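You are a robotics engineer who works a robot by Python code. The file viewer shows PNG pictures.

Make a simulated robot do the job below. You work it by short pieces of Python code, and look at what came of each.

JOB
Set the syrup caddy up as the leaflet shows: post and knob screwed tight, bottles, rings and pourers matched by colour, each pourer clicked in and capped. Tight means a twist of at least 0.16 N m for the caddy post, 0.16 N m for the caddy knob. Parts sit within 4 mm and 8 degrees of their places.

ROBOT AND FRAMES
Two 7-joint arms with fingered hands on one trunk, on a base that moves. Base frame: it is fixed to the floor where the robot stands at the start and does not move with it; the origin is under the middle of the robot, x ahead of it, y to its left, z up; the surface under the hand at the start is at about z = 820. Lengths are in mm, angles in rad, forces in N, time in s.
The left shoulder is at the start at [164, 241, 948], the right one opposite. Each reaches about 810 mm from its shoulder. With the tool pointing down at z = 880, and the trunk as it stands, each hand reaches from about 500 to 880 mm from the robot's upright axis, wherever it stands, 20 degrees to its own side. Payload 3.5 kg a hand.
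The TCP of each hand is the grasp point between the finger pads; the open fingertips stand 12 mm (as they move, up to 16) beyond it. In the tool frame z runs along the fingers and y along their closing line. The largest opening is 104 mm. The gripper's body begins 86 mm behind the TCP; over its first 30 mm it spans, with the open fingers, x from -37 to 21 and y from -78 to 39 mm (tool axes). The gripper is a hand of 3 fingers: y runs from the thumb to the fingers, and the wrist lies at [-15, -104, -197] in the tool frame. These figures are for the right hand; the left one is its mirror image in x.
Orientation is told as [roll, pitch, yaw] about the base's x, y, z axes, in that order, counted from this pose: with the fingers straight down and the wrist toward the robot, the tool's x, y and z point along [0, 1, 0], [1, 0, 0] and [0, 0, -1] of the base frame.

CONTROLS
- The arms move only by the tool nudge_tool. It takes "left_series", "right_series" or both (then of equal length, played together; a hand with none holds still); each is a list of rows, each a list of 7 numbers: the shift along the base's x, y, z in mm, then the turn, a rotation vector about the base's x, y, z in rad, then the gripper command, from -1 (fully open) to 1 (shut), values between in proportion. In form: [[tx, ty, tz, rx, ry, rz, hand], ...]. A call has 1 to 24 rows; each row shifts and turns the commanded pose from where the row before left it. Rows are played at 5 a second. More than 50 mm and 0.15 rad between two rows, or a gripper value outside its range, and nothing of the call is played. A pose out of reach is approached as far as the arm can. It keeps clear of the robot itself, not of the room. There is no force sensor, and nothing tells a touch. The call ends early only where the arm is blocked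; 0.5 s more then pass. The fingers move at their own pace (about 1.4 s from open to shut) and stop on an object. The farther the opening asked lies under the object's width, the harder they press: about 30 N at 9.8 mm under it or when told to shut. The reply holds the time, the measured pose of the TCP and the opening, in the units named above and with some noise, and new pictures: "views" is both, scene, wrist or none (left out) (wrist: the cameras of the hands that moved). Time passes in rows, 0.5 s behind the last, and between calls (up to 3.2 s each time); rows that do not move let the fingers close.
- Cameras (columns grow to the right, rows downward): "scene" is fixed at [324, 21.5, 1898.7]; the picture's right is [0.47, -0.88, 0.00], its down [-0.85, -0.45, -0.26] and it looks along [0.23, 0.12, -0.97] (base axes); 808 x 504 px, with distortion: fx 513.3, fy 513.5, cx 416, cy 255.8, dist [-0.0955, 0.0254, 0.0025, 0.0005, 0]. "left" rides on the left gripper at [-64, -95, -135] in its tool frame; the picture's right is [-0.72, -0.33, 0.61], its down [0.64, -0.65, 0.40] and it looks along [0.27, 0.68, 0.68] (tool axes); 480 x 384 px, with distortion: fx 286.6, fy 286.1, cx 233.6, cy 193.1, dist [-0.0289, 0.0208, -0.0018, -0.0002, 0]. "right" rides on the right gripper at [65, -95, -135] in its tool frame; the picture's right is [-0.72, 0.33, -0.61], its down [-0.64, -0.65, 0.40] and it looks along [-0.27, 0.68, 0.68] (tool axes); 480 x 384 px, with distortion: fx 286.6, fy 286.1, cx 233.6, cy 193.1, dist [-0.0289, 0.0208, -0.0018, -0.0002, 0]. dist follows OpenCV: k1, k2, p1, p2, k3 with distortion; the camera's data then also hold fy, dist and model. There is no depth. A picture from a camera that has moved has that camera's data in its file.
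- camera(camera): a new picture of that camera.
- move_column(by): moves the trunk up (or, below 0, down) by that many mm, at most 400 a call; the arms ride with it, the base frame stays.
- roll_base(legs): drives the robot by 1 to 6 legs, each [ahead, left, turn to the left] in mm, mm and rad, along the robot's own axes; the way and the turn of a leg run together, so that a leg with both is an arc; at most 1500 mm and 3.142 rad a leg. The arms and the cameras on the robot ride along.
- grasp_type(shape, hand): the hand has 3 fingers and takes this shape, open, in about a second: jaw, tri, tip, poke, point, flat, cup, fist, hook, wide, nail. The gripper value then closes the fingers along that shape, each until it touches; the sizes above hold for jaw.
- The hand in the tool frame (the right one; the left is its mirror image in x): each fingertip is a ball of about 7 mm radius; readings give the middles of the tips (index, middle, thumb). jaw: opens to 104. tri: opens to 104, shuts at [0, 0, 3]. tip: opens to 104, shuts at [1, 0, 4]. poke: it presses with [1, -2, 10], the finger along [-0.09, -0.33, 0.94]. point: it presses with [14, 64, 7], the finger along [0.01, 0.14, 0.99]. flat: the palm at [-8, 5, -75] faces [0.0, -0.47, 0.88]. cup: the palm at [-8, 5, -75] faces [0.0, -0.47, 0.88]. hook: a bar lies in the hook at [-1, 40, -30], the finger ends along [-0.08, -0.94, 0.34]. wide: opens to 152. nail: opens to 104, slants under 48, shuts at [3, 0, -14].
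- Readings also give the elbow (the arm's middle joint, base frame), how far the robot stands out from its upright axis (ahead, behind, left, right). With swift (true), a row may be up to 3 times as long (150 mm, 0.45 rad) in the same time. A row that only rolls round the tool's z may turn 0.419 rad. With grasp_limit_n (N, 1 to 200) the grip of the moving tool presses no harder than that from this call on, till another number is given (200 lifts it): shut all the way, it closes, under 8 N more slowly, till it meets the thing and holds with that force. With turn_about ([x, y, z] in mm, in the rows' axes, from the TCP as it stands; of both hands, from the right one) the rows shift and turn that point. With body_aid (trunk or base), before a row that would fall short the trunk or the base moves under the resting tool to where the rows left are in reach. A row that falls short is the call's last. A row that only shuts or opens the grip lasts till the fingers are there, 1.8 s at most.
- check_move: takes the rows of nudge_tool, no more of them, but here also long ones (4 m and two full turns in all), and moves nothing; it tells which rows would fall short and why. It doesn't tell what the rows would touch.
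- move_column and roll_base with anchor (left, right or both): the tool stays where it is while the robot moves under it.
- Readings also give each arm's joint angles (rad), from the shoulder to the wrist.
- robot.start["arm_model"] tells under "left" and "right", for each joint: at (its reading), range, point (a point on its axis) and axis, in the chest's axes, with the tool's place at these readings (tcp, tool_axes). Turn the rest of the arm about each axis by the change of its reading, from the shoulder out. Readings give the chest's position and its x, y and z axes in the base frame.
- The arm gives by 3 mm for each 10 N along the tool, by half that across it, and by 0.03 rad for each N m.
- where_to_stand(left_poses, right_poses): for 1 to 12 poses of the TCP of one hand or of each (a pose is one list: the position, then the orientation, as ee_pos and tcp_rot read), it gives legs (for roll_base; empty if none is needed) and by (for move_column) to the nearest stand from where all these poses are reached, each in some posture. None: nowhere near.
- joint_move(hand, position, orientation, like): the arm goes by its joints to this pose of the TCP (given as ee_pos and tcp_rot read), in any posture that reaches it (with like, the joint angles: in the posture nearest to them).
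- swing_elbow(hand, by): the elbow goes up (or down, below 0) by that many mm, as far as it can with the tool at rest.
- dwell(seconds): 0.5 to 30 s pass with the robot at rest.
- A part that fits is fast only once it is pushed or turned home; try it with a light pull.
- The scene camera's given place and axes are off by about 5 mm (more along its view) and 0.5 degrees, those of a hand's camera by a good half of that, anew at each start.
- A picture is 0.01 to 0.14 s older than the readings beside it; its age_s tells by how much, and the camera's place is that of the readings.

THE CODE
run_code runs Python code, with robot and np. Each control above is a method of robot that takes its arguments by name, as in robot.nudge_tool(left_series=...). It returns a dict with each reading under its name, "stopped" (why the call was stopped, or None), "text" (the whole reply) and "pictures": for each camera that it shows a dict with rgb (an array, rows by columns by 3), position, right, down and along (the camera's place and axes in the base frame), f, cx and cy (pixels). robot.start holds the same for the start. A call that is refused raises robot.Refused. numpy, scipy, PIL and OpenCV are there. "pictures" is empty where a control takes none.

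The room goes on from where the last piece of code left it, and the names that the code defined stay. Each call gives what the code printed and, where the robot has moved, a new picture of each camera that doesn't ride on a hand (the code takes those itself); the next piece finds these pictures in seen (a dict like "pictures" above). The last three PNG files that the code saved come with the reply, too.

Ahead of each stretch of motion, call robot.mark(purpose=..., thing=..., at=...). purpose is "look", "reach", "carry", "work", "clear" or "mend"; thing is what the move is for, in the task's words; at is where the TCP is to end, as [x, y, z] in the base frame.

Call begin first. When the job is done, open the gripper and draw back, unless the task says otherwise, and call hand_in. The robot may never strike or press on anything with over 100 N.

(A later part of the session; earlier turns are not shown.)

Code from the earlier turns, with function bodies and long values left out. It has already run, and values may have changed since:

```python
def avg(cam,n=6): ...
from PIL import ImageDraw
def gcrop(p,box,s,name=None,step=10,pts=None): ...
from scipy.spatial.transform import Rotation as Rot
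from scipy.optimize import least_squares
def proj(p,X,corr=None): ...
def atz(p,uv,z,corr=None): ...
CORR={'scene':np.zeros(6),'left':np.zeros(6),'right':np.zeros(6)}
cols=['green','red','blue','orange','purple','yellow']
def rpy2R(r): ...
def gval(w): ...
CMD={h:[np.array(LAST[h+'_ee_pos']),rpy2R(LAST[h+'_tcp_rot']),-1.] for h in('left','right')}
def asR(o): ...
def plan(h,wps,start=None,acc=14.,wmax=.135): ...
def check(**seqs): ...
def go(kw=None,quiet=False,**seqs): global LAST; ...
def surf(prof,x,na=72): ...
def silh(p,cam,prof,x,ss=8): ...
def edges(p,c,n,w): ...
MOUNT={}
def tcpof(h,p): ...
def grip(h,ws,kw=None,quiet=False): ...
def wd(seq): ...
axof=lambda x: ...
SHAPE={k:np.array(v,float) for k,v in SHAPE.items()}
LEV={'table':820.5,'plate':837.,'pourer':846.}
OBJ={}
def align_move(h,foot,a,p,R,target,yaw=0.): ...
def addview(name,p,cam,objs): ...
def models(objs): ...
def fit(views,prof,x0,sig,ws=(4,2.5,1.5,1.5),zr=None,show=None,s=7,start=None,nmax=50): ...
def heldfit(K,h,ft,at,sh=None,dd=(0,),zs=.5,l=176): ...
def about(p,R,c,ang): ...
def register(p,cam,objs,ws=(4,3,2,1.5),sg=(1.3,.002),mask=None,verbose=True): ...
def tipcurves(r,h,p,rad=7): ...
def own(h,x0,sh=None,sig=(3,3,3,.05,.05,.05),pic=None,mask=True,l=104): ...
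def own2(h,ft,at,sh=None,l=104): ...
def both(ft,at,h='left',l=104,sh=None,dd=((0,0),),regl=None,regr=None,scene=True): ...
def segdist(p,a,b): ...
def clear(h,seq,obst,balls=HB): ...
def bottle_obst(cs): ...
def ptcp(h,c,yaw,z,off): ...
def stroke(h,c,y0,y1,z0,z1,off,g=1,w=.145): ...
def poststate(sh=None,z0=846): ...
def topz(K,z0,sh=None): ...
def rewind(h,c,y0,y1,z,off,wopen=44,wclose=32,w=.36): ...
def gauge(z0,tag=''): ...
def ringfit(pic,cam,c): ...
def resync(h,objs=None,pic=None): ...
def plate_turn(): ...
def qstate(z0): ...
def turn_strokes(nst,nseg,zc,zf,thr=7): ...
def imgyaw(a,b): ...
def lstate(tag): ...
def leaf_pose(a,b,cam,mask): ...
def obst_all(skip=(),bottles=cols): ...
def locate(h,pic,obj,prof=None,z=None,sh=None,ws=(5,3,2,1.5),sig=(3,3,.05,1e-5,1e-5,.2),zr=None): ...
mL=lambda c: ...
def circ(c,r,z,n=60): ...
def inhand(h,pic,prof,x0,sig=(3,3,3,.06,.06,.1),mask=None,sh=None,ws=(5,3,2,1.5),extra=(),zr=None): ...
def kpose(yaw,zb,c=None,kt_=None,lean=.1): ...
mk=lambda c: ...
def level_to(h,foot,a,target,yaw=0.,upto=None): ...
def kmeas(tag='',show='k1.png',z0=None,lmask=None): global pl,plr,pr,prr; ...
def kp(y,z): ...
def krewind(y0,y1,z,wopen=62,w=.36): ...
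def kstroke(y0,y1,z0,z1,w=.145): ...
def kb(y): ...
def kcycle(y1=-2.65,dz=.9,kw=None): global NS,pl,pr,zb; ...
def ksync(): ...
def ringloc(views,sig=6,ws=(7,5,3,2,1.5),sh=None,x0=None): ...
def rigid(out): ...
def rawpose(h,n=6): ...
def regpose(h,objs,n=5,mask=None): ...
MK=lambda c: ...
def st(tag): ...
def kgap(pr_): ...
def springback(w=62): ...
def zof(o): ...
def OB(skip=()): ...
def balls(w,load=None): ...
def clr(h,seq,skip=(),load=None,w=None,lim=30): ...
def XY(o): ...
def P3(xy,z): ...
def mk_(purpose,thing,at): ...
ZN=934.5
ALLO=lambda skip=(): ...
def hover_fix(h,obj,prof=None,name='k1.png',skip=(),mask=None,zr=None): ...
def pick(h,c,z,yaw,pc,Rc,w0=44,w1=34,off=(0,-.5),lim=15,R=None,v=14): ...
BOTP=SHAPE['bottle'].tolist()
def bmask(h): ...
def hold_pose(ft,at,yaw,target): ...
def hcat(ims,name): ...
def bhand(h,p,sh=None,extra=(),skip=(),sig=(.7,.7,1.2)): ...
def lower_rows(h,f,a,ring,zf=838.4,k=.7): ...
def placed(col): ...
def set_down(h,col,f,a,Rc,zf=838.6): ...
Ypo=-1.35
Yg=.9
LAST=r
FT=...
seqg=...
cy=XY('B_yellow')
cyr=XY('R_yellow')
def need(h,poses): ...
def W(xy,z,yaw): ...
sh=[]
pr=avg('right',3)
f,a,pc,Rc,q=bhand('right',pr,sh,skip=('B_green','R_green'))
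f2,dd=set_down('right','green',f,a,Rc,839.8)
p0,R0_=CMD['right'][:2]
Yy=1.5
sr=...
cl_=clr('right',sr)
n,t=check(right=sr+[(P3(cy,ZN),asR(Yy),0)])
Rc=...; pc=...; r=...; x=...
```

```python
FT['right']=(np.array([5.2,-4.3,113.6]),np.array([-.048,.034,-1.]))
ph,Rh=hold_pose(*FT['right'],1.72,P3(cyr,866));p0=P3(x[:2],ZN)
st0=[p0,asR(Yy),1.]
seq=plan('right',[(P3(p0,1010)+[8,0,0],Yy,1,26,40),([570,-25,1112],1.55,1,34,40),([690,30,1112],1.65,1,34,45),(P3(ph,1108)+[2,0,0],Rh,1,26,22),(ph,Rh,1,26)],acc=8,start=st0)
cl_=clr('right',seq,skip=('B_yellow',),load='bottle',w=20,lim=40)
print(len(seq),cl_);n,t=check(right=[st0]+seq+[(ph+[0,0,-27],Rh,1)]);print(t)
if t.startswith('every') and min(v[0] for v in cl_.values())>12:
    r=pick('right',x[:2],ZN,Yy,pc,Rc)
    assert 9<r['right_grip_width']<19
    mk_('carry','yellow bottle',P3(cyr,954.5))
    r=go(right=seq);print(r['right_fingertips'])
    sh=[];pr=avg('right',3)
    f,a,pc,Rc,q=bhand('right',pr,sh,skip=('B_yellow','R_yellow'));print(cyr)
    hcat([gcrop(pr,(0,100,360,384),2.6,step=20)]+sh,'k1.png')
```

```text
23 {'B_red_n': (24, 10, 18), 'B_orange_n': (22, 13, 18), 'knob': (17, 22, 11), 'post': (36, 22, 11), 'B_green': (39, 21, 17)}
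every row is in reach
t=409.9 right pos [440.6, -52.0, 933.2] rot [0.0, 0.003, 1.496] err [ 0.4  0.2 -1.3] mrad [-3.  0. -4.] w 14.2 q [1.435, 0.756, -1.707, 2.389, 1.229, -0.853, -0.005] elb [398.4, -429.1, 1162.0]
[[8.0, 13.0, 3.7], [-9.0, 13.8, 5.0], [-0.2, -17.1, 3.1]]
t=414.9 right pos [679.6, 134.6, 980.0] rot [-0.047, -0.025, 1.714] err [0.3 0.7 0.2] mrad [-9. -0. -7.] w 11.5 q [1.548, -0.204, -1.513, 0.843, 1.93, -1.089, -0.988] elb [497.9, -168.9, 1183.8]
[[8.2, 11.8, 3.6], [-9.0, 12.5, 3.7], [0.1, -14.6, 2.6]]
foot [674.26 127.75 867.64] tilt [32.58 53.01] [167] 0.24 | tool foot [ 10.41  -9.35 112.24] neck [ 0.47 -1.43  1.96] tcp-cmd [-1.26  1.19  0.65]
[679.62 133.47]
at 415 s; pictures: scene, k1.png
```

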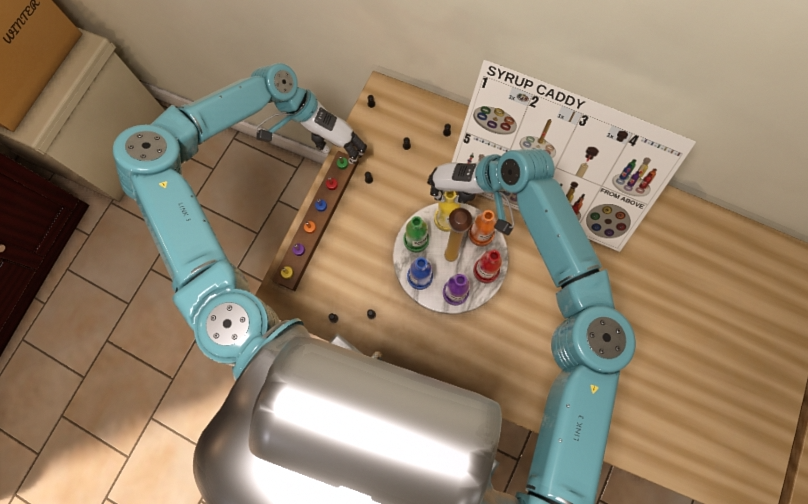

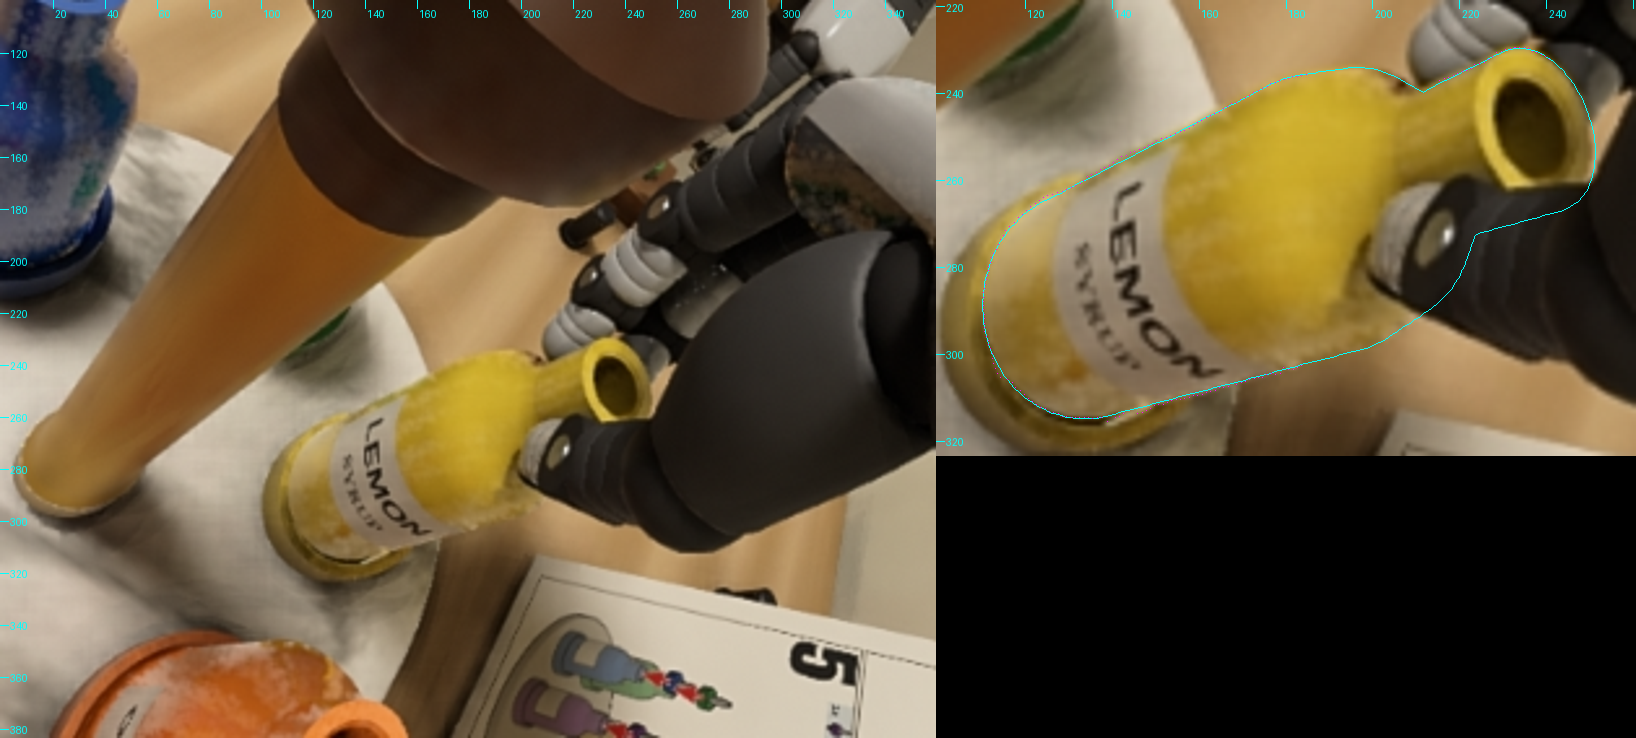

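```python
pl=avg('left',4);ps=avg('scene',4);sh=[]
plr=register(pl,'left',['plate','R_green','B_green','B_blue','c4','post','c2'])
f,a,pc,Rc,q=bhand('right',pr,sh,extra=[(plr,'left',lambda c:c[:,1]>1),(ps,'scene',lambda c:c[:,0]<449)],skip=('B_yellow','R_yellow'))
hcat([gcrop(pl,(200,0,420,130),4,step=20)]+sh,'k1.png')
```

```text
reg left shift [ 0.43 -2.24 -0.64] mrad [ 1.06 -2.08 -0.81] n 515 med 0.49
foot [674.3  128.39 865.7 ] tilt [35.55 57.29] [150, 112, 18] 0.34 | tool foot [ 10.37  -8.77 114.2 ] neck [ 0.05 -0.43  3.99] tcp-cmd [-1.26  1.19  0.65]
at 415 s; pictures: k1.png
```

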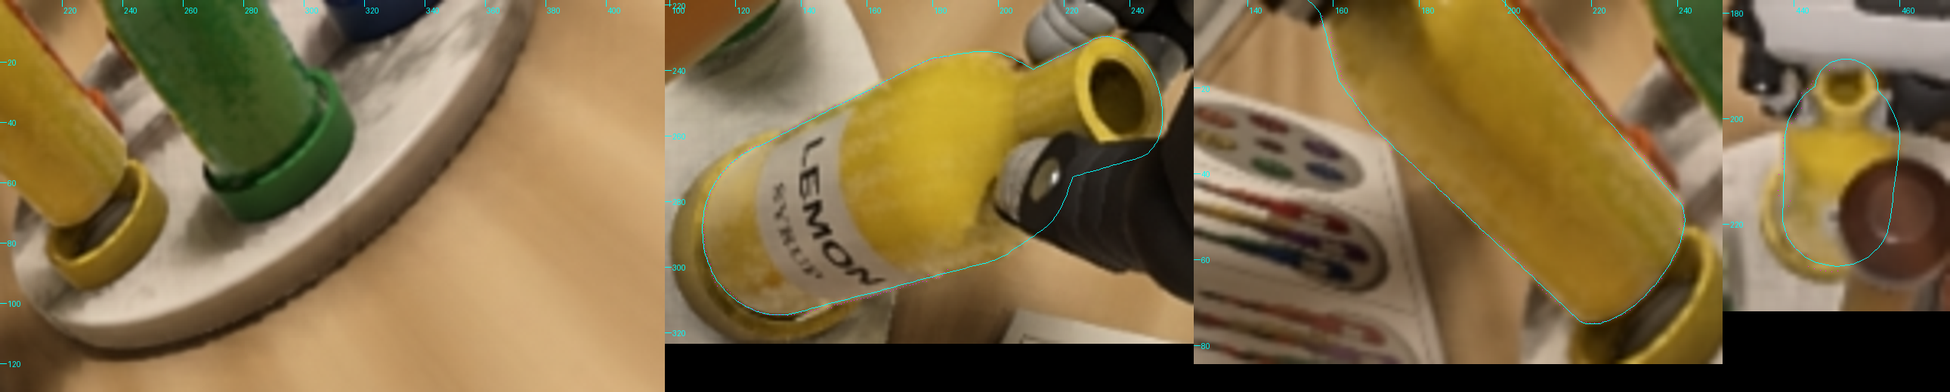

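```python
p1,R1_=level_to('right',f,a*.6+np.array([0,0,.4]),P3(cyr,862.5))
print(clr('right',[(p1,R1_,1),(p1+[0,0,-23],R1_,1)],skip=('B_yellow',),w=40))
r=go(right=plan('right',[(p1,R1_,1,6)],acc=5))
def ymeas(zr=None):
    global pr,pl
    pr=avg('right',3);pl=avg('left',3);sh=[]
    plr=register(pl,'left',['plate','R_green','B_green','B_blue','c4','post','c2'],verbose=False)
    o=bhand('right',pr,sh,extra=[(plr,'left',lambda c:(c[:,1]>1)&(c[:,1]<(zr or 999)))],skip=('B_yellow','R_yellow'));hcat(sh,'k1.png');return o
f,a,pc,Rc,q=ymeas();print(cyr)
```

```text
{'knob': (14, 1, 11), 'post': (25, 1, 11), 'B_orange_n': (23, 1, 9)}
t=416.1 right pos [681.3, 137.3, 976.1] rot [-0.075, -0.056, 1.717] err [-0.9  2.3 -0.7] mrad [-8. -2. -5.] w 11.5 q [1.529, -0.18, -1.504, 0.874, 1.92, -1.047, -1.002] elb [500.6, -174.8, 1185.9]
foot [679.22 133.54 863.84] tilt [13.51 20.68] [180, 116] 0.3 | tool foot [ 10.67  -9.38 112.55] neck [ 0.36 -1.31  2.32] tcp-cmd [-1.46  2.02  0.42]
[679.62 133.47]
at 416 s; pictures: scene, k1.png
```

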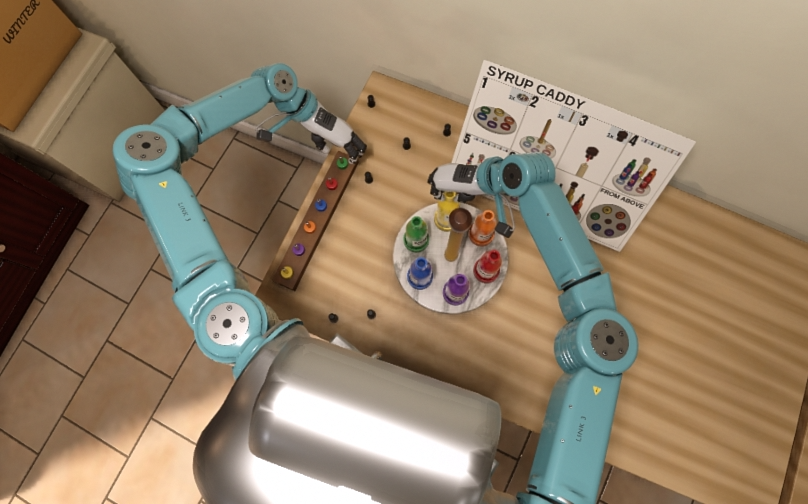

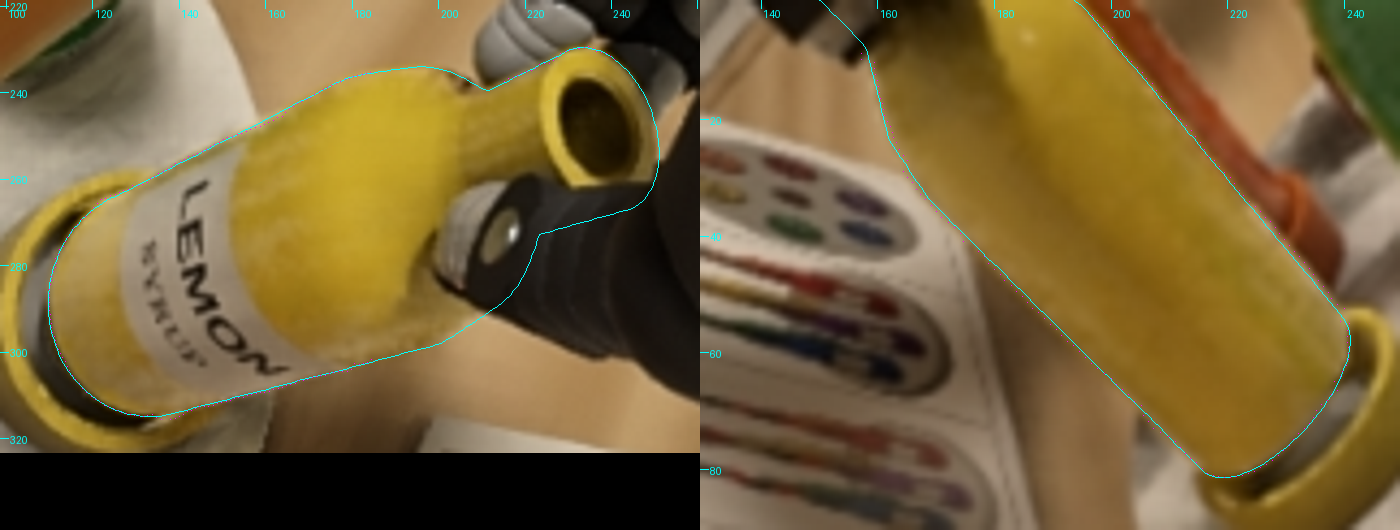

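```python
p1=CMD['right'][0]+[.4,0,0];R1_=CMD['right'][1]
r=go(right=plan('right',[(p1+[0,0,-12],R1_,1,6),(p1+[0,0,-23.8],R1_,1,6)],acc=6))
f,a,pc,Rc,q=ymeas(60)
mt=np.mean([m[0] for m in MOUNT['right']],0);mR=Rot.from_matrix([m[1] for m in MOUNT['right']]).mean().as_matrix()
def fake(p,R):
    d=dict(pr);M=R@mR;d['position']=p+R@mt;d['right'],d['down'],d['along']=M.T;return d
C=np.array([445,-262,1095.])
def res(v):
    R=rpy2R(v);u=proj(fake(C-R@mt,R),np.array([[612,88,980.]]),CORR['right'])[0]
    return np.r_[(u-[170,105])/10,v[0]*3,v[1]*1]
v=least_squares(res,[0,-.3,1.]).x;RP=rpy2R(v);PP=C-RP@mt;print(v,PP,PP+RP@[-15,-104,-197])
for col in cols:print(col,proj(fake(PP,RP),np.array([P3(XY('R_'+col),963),P3(XY('R_'+col),1015)]),CORR['right']).round().tolist())
```

```text
t=417.2 right pos [682.2, 136.7, 954.7] rot [-0.076, -0.057, 1.715] err [-0.4  1.7  1.7] mrad [-7. -3. -7.] w 11.6 q [1.497, -0.197, -1.539, 0.829, 1.943, -1.018, -1.052] elb [499.7, -170.9, 1170.9]
foot [679.09 132.63 842.19] tilt [29.8  40.23] [141, 84] 0.35 | tool foot [ 12.4  -10.7  112.48] neck [-0.22 -0.68  2.65] tcp-cmd [-0.7   2.53  2.71]
[ 0.   -0.41  1.03] [ 572.85 -173.99 1009.38] [ 496.32 -331.53 1147.84]
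green [[150.0, 84.0], [171.0, 57.0]]
red [[178.0, 153.0], [207.0, 121.0]]
blue [[109.0, 69.0], [133.0, 35.0]]
orange [[208.0, 154.0], [233.0, 128.0]]
purple [[118.0, 105.0], [146.0, 67.0]]
yellow [[192.0, 121.0], [214.0, 97.0]]
at 417 s; pictures: scene, k1.png
```

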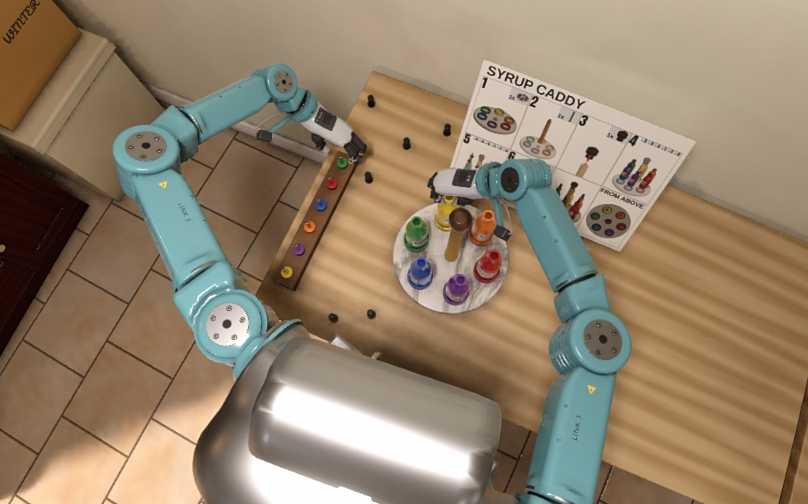

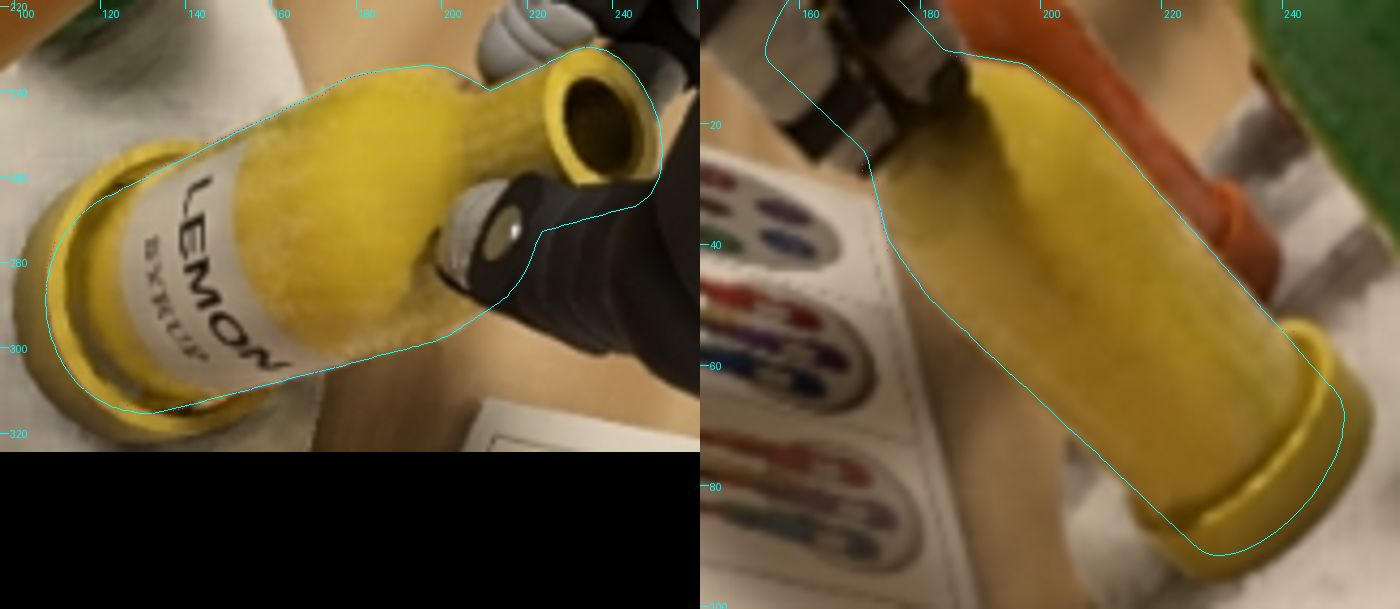

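```python
placed('yellow')
def res(v):
    R=rpy2R(v);u=proj(fake(C-R@mt,R),np.array([[612,88,980.]]),CORR['right'])[0]
    return np.r_[(u-[158,100])/10,v[0]*3,v[1]*1]
v=least_squares(res,[0,-.3,1.]).x;RP=rpy2R(v);PP=C-RP@mt;print(v,PP)
p0,R0_=CMD['right'][:2]
sr=plan('right',[(p0+[3,0,62],1.72,gval(46),25,22),([706,20,1045],1.62,gval(44),45,50),([640,-130,1035],rpy2R([0,-.2,1.25]),gval(36),45,40),(PP,RP,gval(30),40)],start=[p0,R0_,gval(44)])
cl_=clr('right',sr);print(len(sr),cl_);n,t=check(right=sr);print(t)
if t.startswith('every') and min(v_[0] for k,v_ in cl_.items() if 'yellow' not in k)>10:
    mk_('clear','yellow bottle',PP)
    r=grip('right',[44],quiet=True)
    r=go(right=sr)
    pr=avg('right',5);gcrop(pr,(0,0,320,280),4.5,'k1.png',step=20)
```

```text
[ 0.01 -0.43  0.99] [ 576.72 -178.13 1011.11]
14 {'post': (27, 0, 11), 'knob': (15, 0, 11), 'B_orange_n': (24, 0, 9), 'B_yellow': (15, 0, 7), 'B_yellow_n': (8, 0, 7)}
every row is in reach
t=422.0 right pos [576.4, -175.3, 1009.7] rot [0.014, -0.419, 0.981] err [-0.3  2.8 -1.4] mrad [-3. 10. -4.] w 31.5 q [1.361, 1.246, -1.484, 2.162, 1.855, -0.442, -0.552] elb [275.1, -502.3, 1186.3]
at 422 s; pictures: scene, k1.png
```

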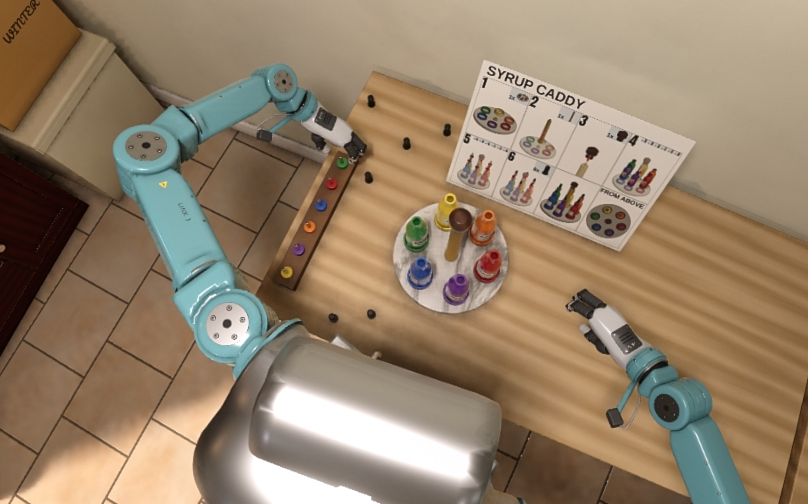

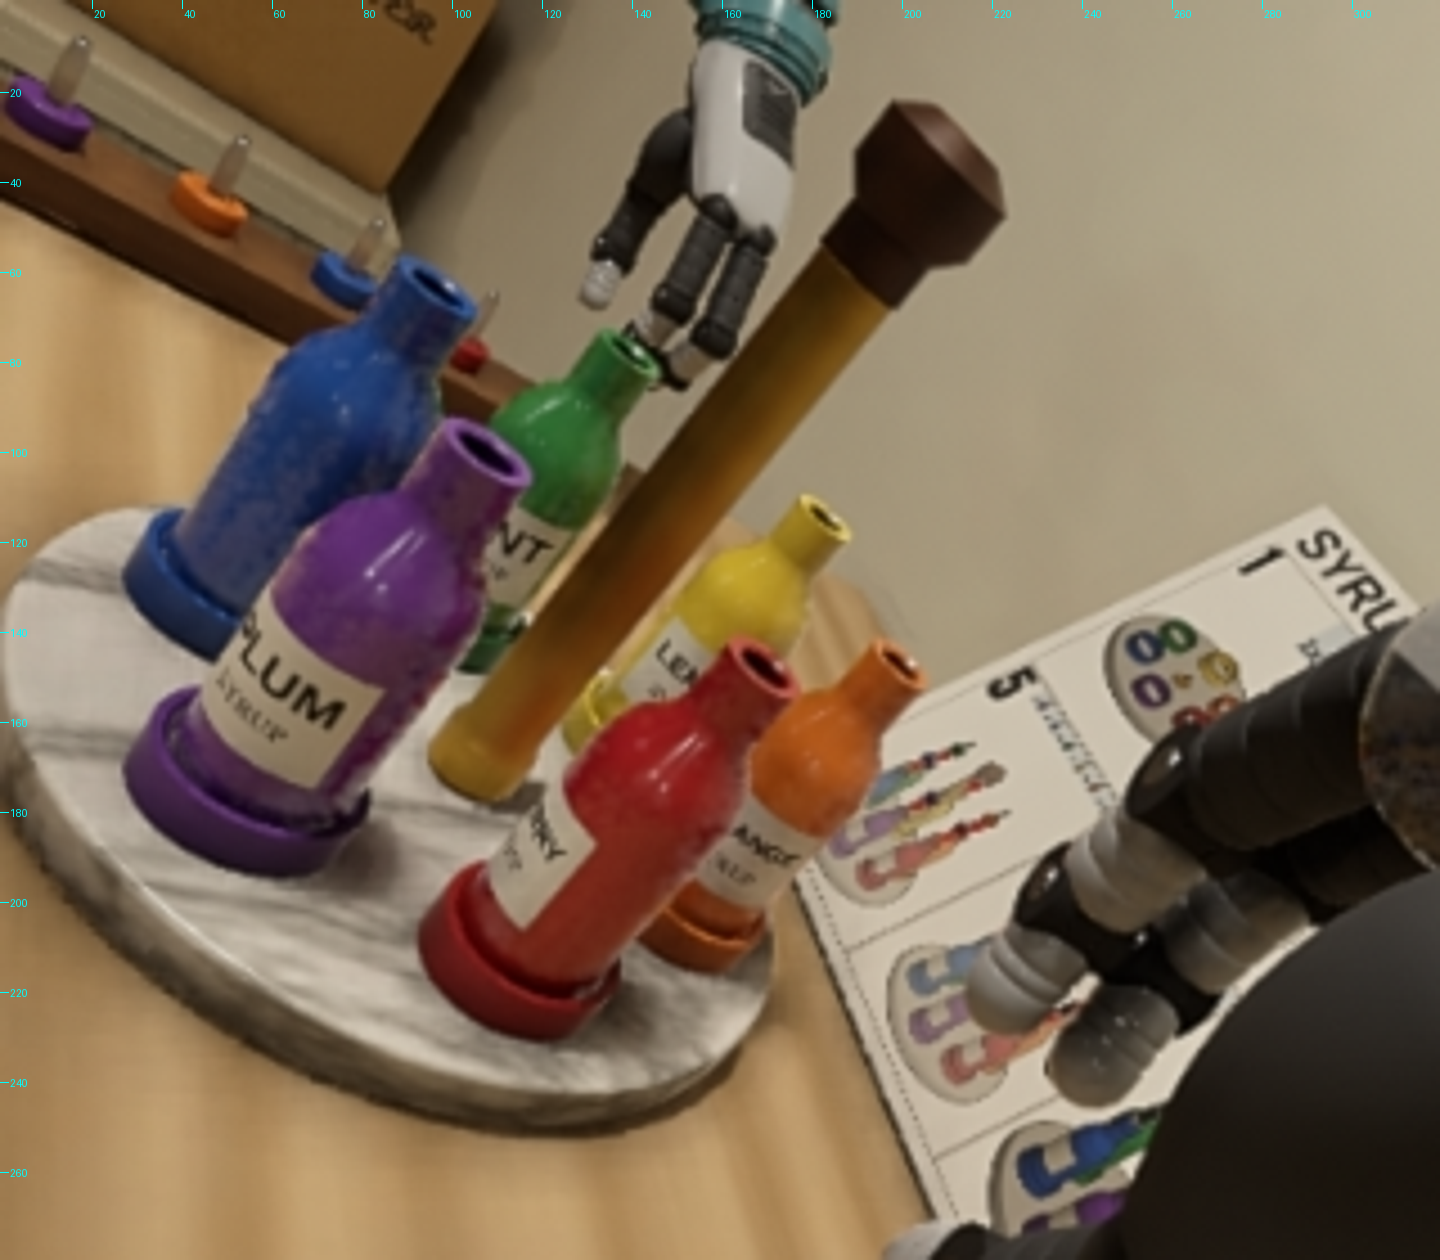

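```python
ps=avg('scene',5);pl=avg('left',6)
RREG=['plate','R_purple','R_red','R_blue','R_orange','post','knob']
prr=register(pr,'right',RREG)
for col in cols:
    xx,n,e=fit([(prr,'right'),(ps,'scene')],BOTP,[*XY('R_'+col),840.2],(1.5,1.5,1,.004,.004,.05),zr=(70,130),ws=(3,2,1.5));top=xx[:3]+123.2*axof(xx)
    print(col,top,top[:2]-XY('R_'+col),n,round(e,2));OBJ['B_'+col][2]=top[:2].copy()
plr=register(pl,'left',['plate','R_green','B_green','R_yellow','B_yellow','c4','c2'])
def pprof(v):
    rc,z0,z1,r0,r1,z2=v;return [[rc-.8,z0],[rc,z0+.8],[rc,z1-.8],[rc-.8,z1],[r0,z1+.01],[r1,z2]]
def fitp(v0,items,it=(2.5,1.5,1.5)):
    v=np.array(v0,float);xy={k:XY(k) for k,_ in items};ks=list(xy);y=np.r_[v,np.concatenate([xy[k] for k in ks])];y0=y.copy()
    def dn(v):
        P=np.array(pprof(v));return np.vstack([np.linspace(P[i],P[i+1],k,endpoint=False) for i,k in enumerate((1,6,1,3,14))]+[P[-1:]])
    for w in it:
        D=[]
        for k,views in items:
            j=6+2*ks.index(k)
            for p,cam,m in views:
                c,n,idx,u0=silh(p,cam,dn(y[:6]),np.r_[y[j:j+2],0,0,0,0]);e,ok,gm=edges(p,c,n,w)
                if m:ok&=m(c)
                D.append((p,cam,j,idx[ok],n[ok],(c+n*e[:,None]-(c-u0))[ok],np.sqrt(np.clip(gm[ok]/25,0,1))))
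        def res(y):
            o=[(y-y0)/np.r_[2,4,4,1,1,4,np.full(len(y)-6,1.)]]
            for p,cam,j,i,n,t,wt in D:
                S=surf(dn(y[:6]),np.r_[y[j:j+2],0,0,0,0]).reshape(-1,3);r_=((proj(p,S[i],CORR[cam])-t)*n).sum(1);o.append(wt*np.sign(r_)*np.sqrt(np.log1p((r_/.5)**2))*.6)
            return np.concatenate(o)
        y=least_squares(res,y).x
    return y[:6],{k:y[6+2*i:8+2*i] for i,k in enumerate(ks)}
L_=(plr,'left',lambda c:(c[:,1]<280)|(c[:,0]>290));R_=(prr,'right',None)
v,xy=fitp([12.5,845,853,3.6,2.6,878],[('P_green',[L_]),('P_red',[L_]),('P_blue',[L_]),('P_orange',[R_]),('P_purple',[R_])])
print(v,{k:(xy[k]-XY(k)) for k in xy})
sh=[]
for k,(p,cam,m) in (('P_green',L_),('P_red',L_),('P_blue',L_),('P_orange',R_)):fit([(p,cam,m)],pprof(v),[*xy[k],0],(.01,.01,.01,1e-6,1e-6,.001),ws=(1.5,),show=sh,s=10)
hcat(sh,'k1.png')
```

```text
reg right shift [-0.24  0.47 -0.49] mrad [-0.29 -1.87 -0.62] n 966 med 0.24
green [606.55 169.47 963.42] [0.65 0.34] [64, 33] 0.29
red [616.77   6.39 962.03] [-0.92  0.52] [63, 26] 0.37
blue [538.13 122.   963.16] [-0.18 -1.21] [69, 17] 0.36
orange [683.86  52.08 961.7 ] [-1.62  0.19] [50, 21] 0.37
purple [544.86  42.44 963.3 ] [0.52 0.88] [93, 34] 0.31
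yellow [677.84 131.99 962.28] [-1.78 -1.48] [61, 16] 0.31
reg left shift [ 0.39 -2.66 -0.98] mrad [ 0.41 -2.5   0.03] n 747 med 0.61
[ 12.21 842.77 855.75   3.94   3.52 875.54] {'P_green': array([-0.06, -0.35]), 'P_red': array([ 0.28, -0.16]), 'P_blue': array([0.53, 0.1 ]), 'P_orange': array([ 0.61, -0.46]), 'P_purple': array([1.  , 0.28])}
at 422 s; pictures: k1.png
```

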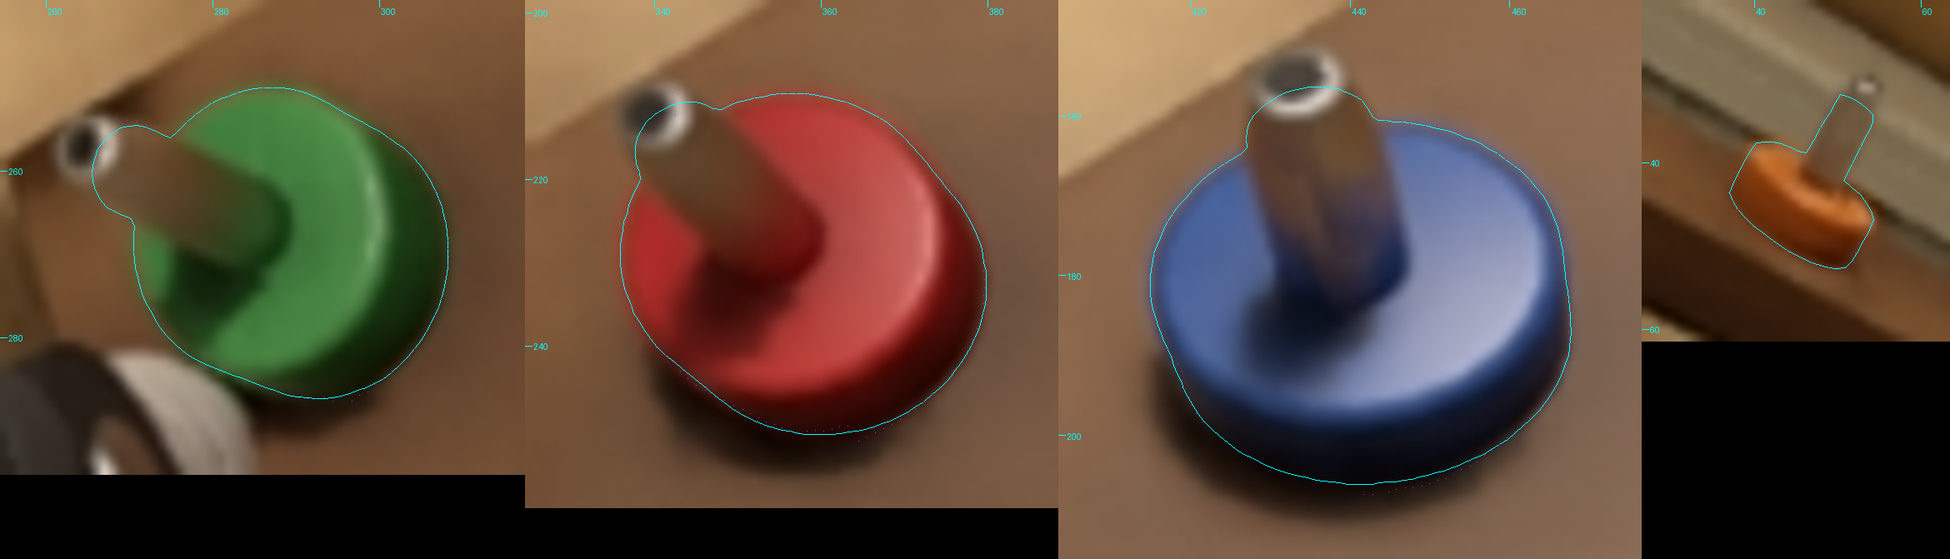

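```python
for k,uv in (('P_green',(264.8,257.3)),('P_red',(340.0,212.4)),('P_blue',(433.5,155.7))):
    zs=np.arange(870,890,.1);u=proj(plr,np.c_[np.tile(xy[k],(len(zs),1)),zs],CORR['left']);d=np.linalg.norm(u-uv,axis=1);print(k,zs[d.argmin()],d.min())
def ovl(p,cam,box,s,cs,gam=.55):
    q=dict(p);q['rgb']=np.clip((np.asarray(p['rgb'],float)/255)**gam*255,0,255).astype(np.uint8)
    im=gcrop(q,box,s,step=10);dr=ImageDraw.Draw(im)
    for X,col in cs:
        for a,b in proj(p,X,CORR[cam]):dr.ellipse([(a-box[0]+.5)*s-1.5,(b-box[1]+.5)*s-1.5,(a-box[0]+.5)*s+1.5,(b-box[1]+.5)*s+1.5],fill=col)
    return im
def pc_(c):return [(circ(c,12.2,855,36),'cyan'),(circ(c,12.2,845,36),'yellow'),(circ(c,2.6,881,14),'lime'),(circ(c,4,855,14),'white')]
hcat([ovl(plr,'left',(255,242,315,295),11,pc_(xy['P_green'])),ovl(plr,'left',(408,148,475,215),9,pc_(xy['P_blue'])),ovl(prr,'right',(0,2,62,58),11,pc_(xy['P_orange'])+pc_(xy['P_purple']))],'k1.png')
```

```text
P_green 882.0000000000027 0.012388838958815198
P_red 881.8000000000027 0.215305048547898
P_blue 882.4000000000028 0.4121517299664253
at 422 s; pictures: k1.png
```

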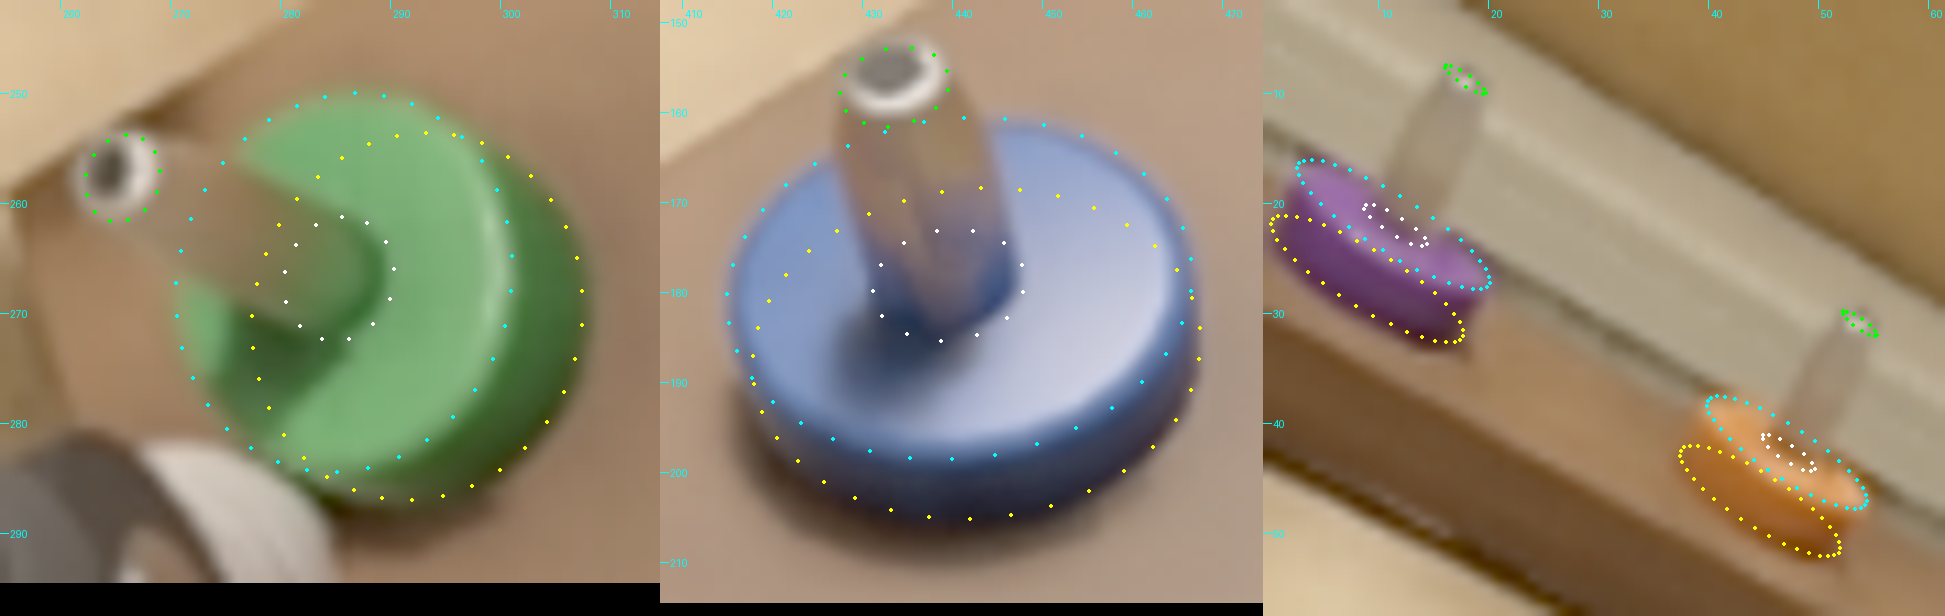

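```python
a1=ovl(plr,'left',(245,248,275,275),16,[],.8);a2=gcrop(ps,(325,140,365,175),14,step=5);a3=ovl(plr,'left',(262,300,310,335),13,[],.7)
hcat([a1,a2,a3],'k1.png')
# long near edge of the rack top in the left and right pictures
def edgeline(p,cam,pts,z):return np.array([atz(p,uv,z,CORR[cam]) for uv in pts])[:,:2]
for z in (838,841,844):
    A=edgeline(plr,'left',[(255,259.5),(300,232.3),(400,170.5)],z);Bf=edgeline(plr,'left',[(277,318.5),(380,268),(470,222.5)],z)
    u=(xy['P_green']-xy['P_blue']);u/=np.linalg.norm(u);nrm=np.array([-u[1],u[0]])
    print(z,(A-xy['P_green'])@nrm,(Bf-xy['P_green'])@nrm)
```

```text
838 [-26.92 -27.01 -27.74] [23.99 24.15 23.73]
841 [-25.24 -25.33 -26.04] [24.9  25.06 24.64]
844 [-23.57 -23.65 -24.35] [25.81 25.97 25.56]
at 422 s; pictures: k1.png
```

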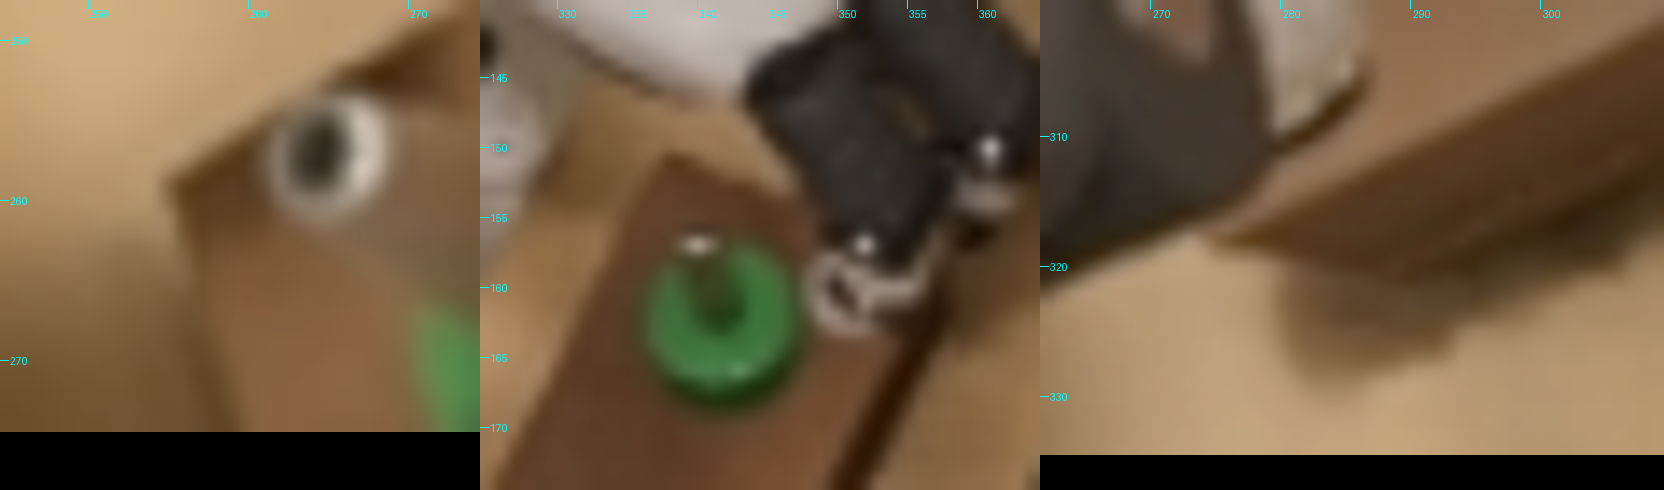

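```python
POUR=[[11.3,-5.4],[12.1,-4.6],[12.1,4.5],[11.3,5.3],[3.8,5.31],[3.8,26],[2.7,32]]
SHAPE['pourer']=np.array(POUR)+[0,5.4];LEV['pourer']=844.6
for k in xy:OBJ[k][2]=xy[k].copy()
def lean(yaw):return rpy2R([.04,-.04,yaw])
sh=[];x,n,e=fit([(plr,'left',L_[2])],POUR,[*XY('P_green'),850],(2,2,.05,1e-5,1e-5,.1),show=sh);pc,Rc=tcpof('left',plr);print(x[:3],n,e,pc-CMD['left'][0])
ZP=854.2
cb=XY('B_green');Yg=-.7;ph=P3(cb,1003);p0=P3(x[:2],ZP);st0=[p0,lean(Ypo),1.]
seq=plan('left',[(p0+[0,0,34],lean(Ypo),1,11,0),(P3(p0*.85+ph*.15,985),lean(Ypo+.15),1,38,50),(ph+[6,22,12],lean(Yg),1,38,16),(ph,lean(Yg),1,15)],acc=10,start=st0)
cl_=clr('left',seq,skip=('P_green',),load='small',w=22,lim=30);print(len(seq),cl_,wd(seq));n,t=check(left=[st0]+seq+[(ph+[0,0,-40],lean(Yg),1)]);print(t)
if t.startswith('every'):
    mk_('reach','green pourer',p0)
    r=pick('left',x[:2],ZP,Ypo,pc,Rc,w0=44,w1=34,R=lean(Ypo),off=(0,-.8))
    pa=avg('left',2);hcat([gcrop(pa,(190,190,330,320),6,step=20)],'k1.png')
```

```text
[682.19 401.14 850.  ] [69] 0.21692445438594055 [ 0.02 -1.   -1.39]
15 {'P_red': (28, 0, 16), 'c4': (29, 0, 4), 'B_green_n': (5, 14, 17), 'knob': (22, 14, 5), 'post': (27, 14, 5)} [488, 484, 481, 476, 464, 447, 422, 387, 350, 315, 284, 261, 250, 247, 247]
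every row is in reach
t=425.2 left pos [683.6, 401.6, 855.6] rot [0.036, -0.037, -1.347] err [1.2 1.2 1.4] mrad [2. 5. 3.] w 22.0 q [1.485, 1.307, -1.934, 1.344, 2.487, -0.874, -1.677] elb [427.0, 529.4, 1192.8]
[[-9.9, 19.0, 3.1], [9.1, 18.1, 2.8], [-1.2, -13.5, 1.3]]
at 425 s; pictures: scene, k1.png
```

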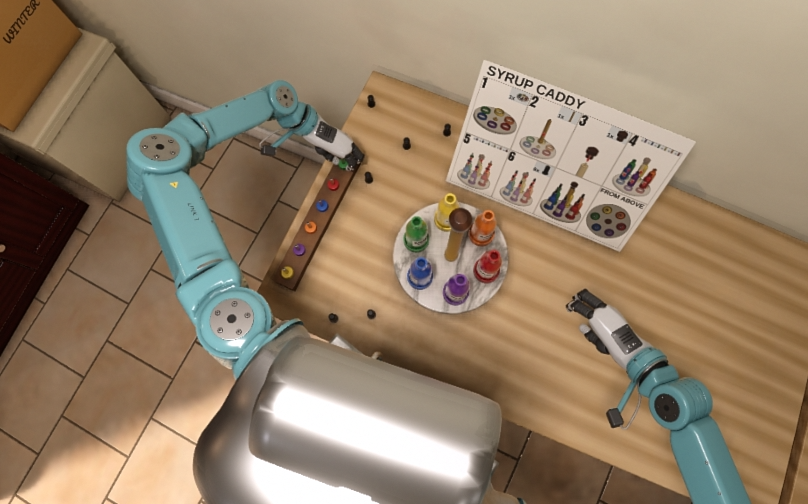

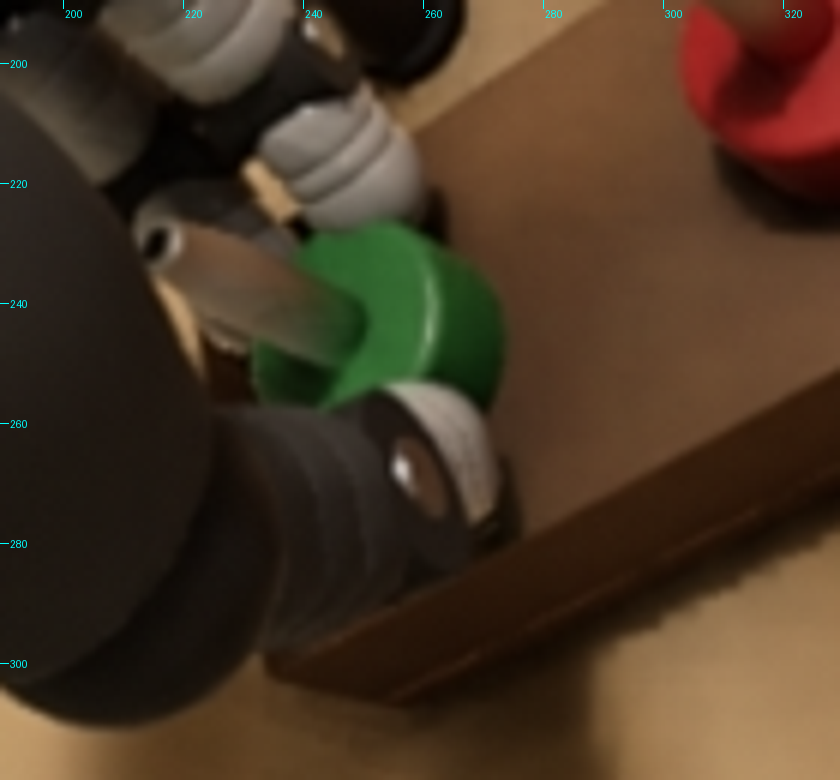

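```python
mk_('carry','green pourer',P3(cb,972))
p0=CMD['left'][0]
r=go(left=plan('left',[(p0+[0,0,34],lean(Ypo),1,10)],acc=6));print(r['left_fingertips'])
pa=avg('left',3);pr=avg('right',3);hcat([gcrop(pa,(190,190,330,320),6,step=20),gcrop(pr,(100,50,170,120),11,step=10)],'k1.png')
```

```text
t=426.7 left pos [684.3, 400.6, 888.8] rot [0.036, -0.037, -1.347] err [1.9 0.2 0.6] mrad [2. 5. 3.] w 22.0 q [1.559, 1.361, -1.906, 1.41, 2.4, -0.929, -1.574] elb [413.8, 534.1, 1203.9]
[[-9.9, 19.0, 3.1], [9.1, 18.1, 2.8], [-1.2, -13.5, 1.3]]
at 427 s; pictures: scene, k1.png
```

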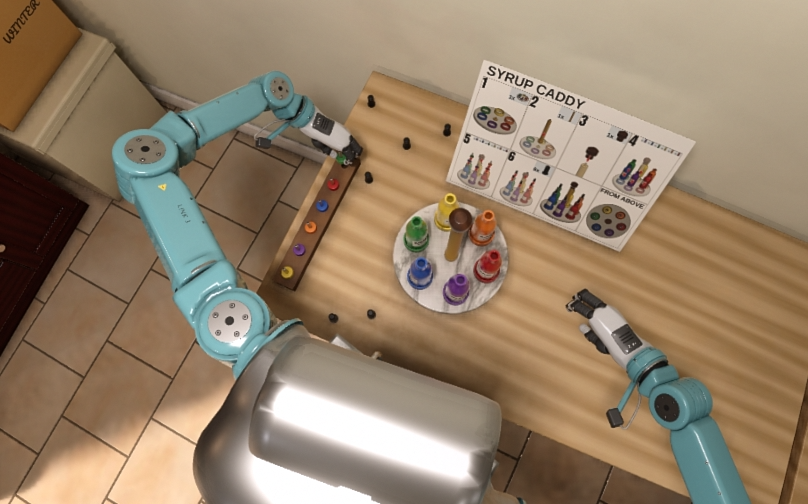

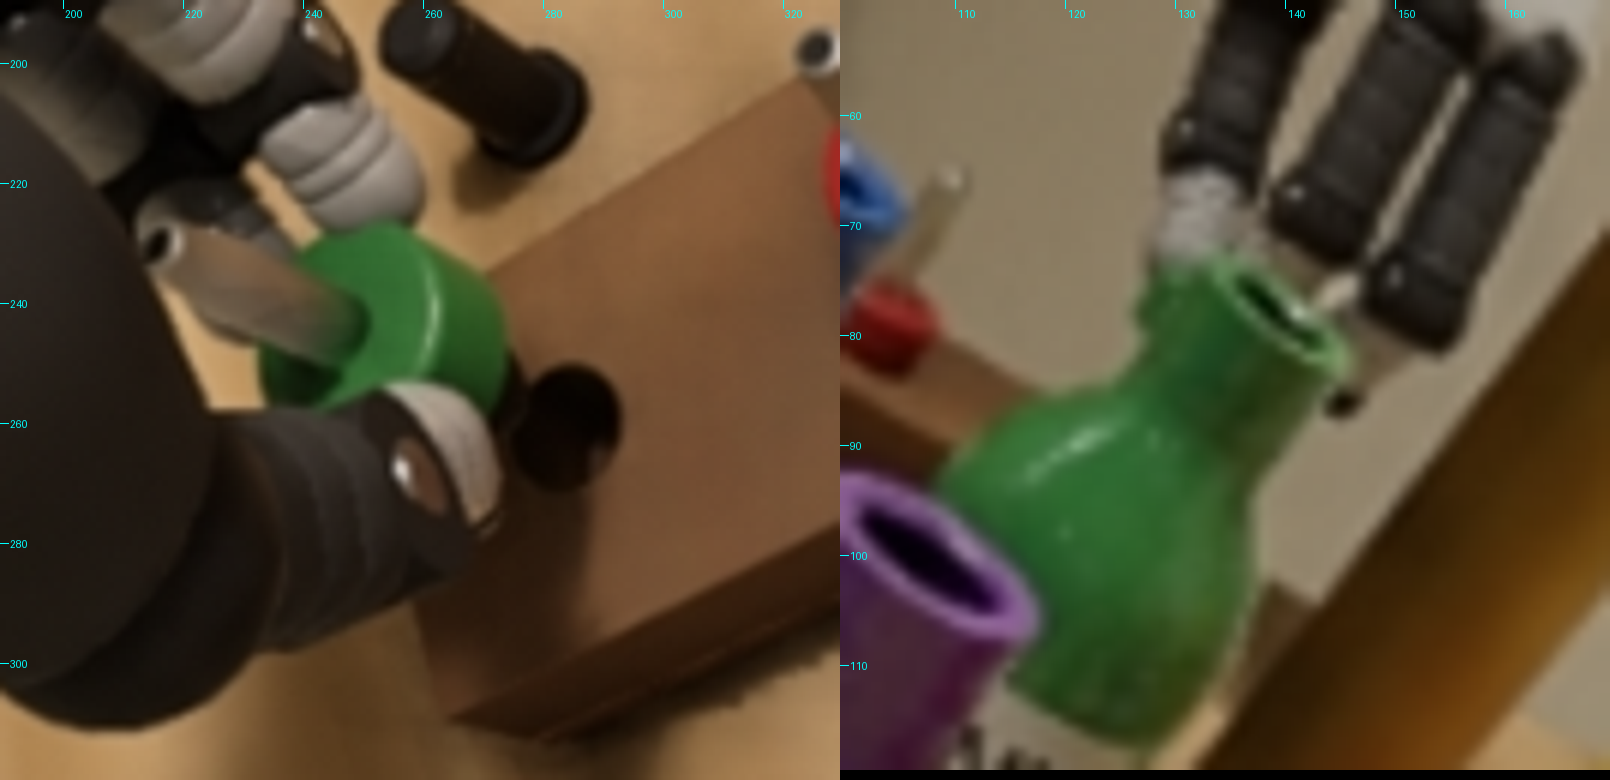

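```python
Yg=-.78
ph=P3(cb,1005)-lean(Yg)@[0,2.5,0]
seq=plan('left',[(P3(p0*.85+ph*.15,985),lean(Ypo+.15),1,38,50),(ph+[6,22,12],lean(Yg),1,38,16),(ph,lean(Yg),1,15)],acc=10)
r=go(left=seq);print(r['left_fingertips'])
pl=avg('left',4);pr=avg('right',4);hcat([gcrop(pl,(190,190,330,320),6,step=20),gcrop(pr,(115,20,195,100),11,step=10)],'k1.png')
```

```text
t=429.5 left pos [607.1, 171.9, 1006.2] rot [0.037, -0.041, -0.781] err [2.3 0.7 1.3] mrad [-3.  1. -1.] w 20.8 q [1.847, 1.257, -1.857, 2.447, 1.021, -0.918, 0.749] elb [444.8, 521.2, 1234.9]
[[-9.9, 19.0, 3.1], [9.1, 16.4, 3.1], [-2.2, -13.9, 1.8]]
at 430 s; pictures: scene, k1.png
```

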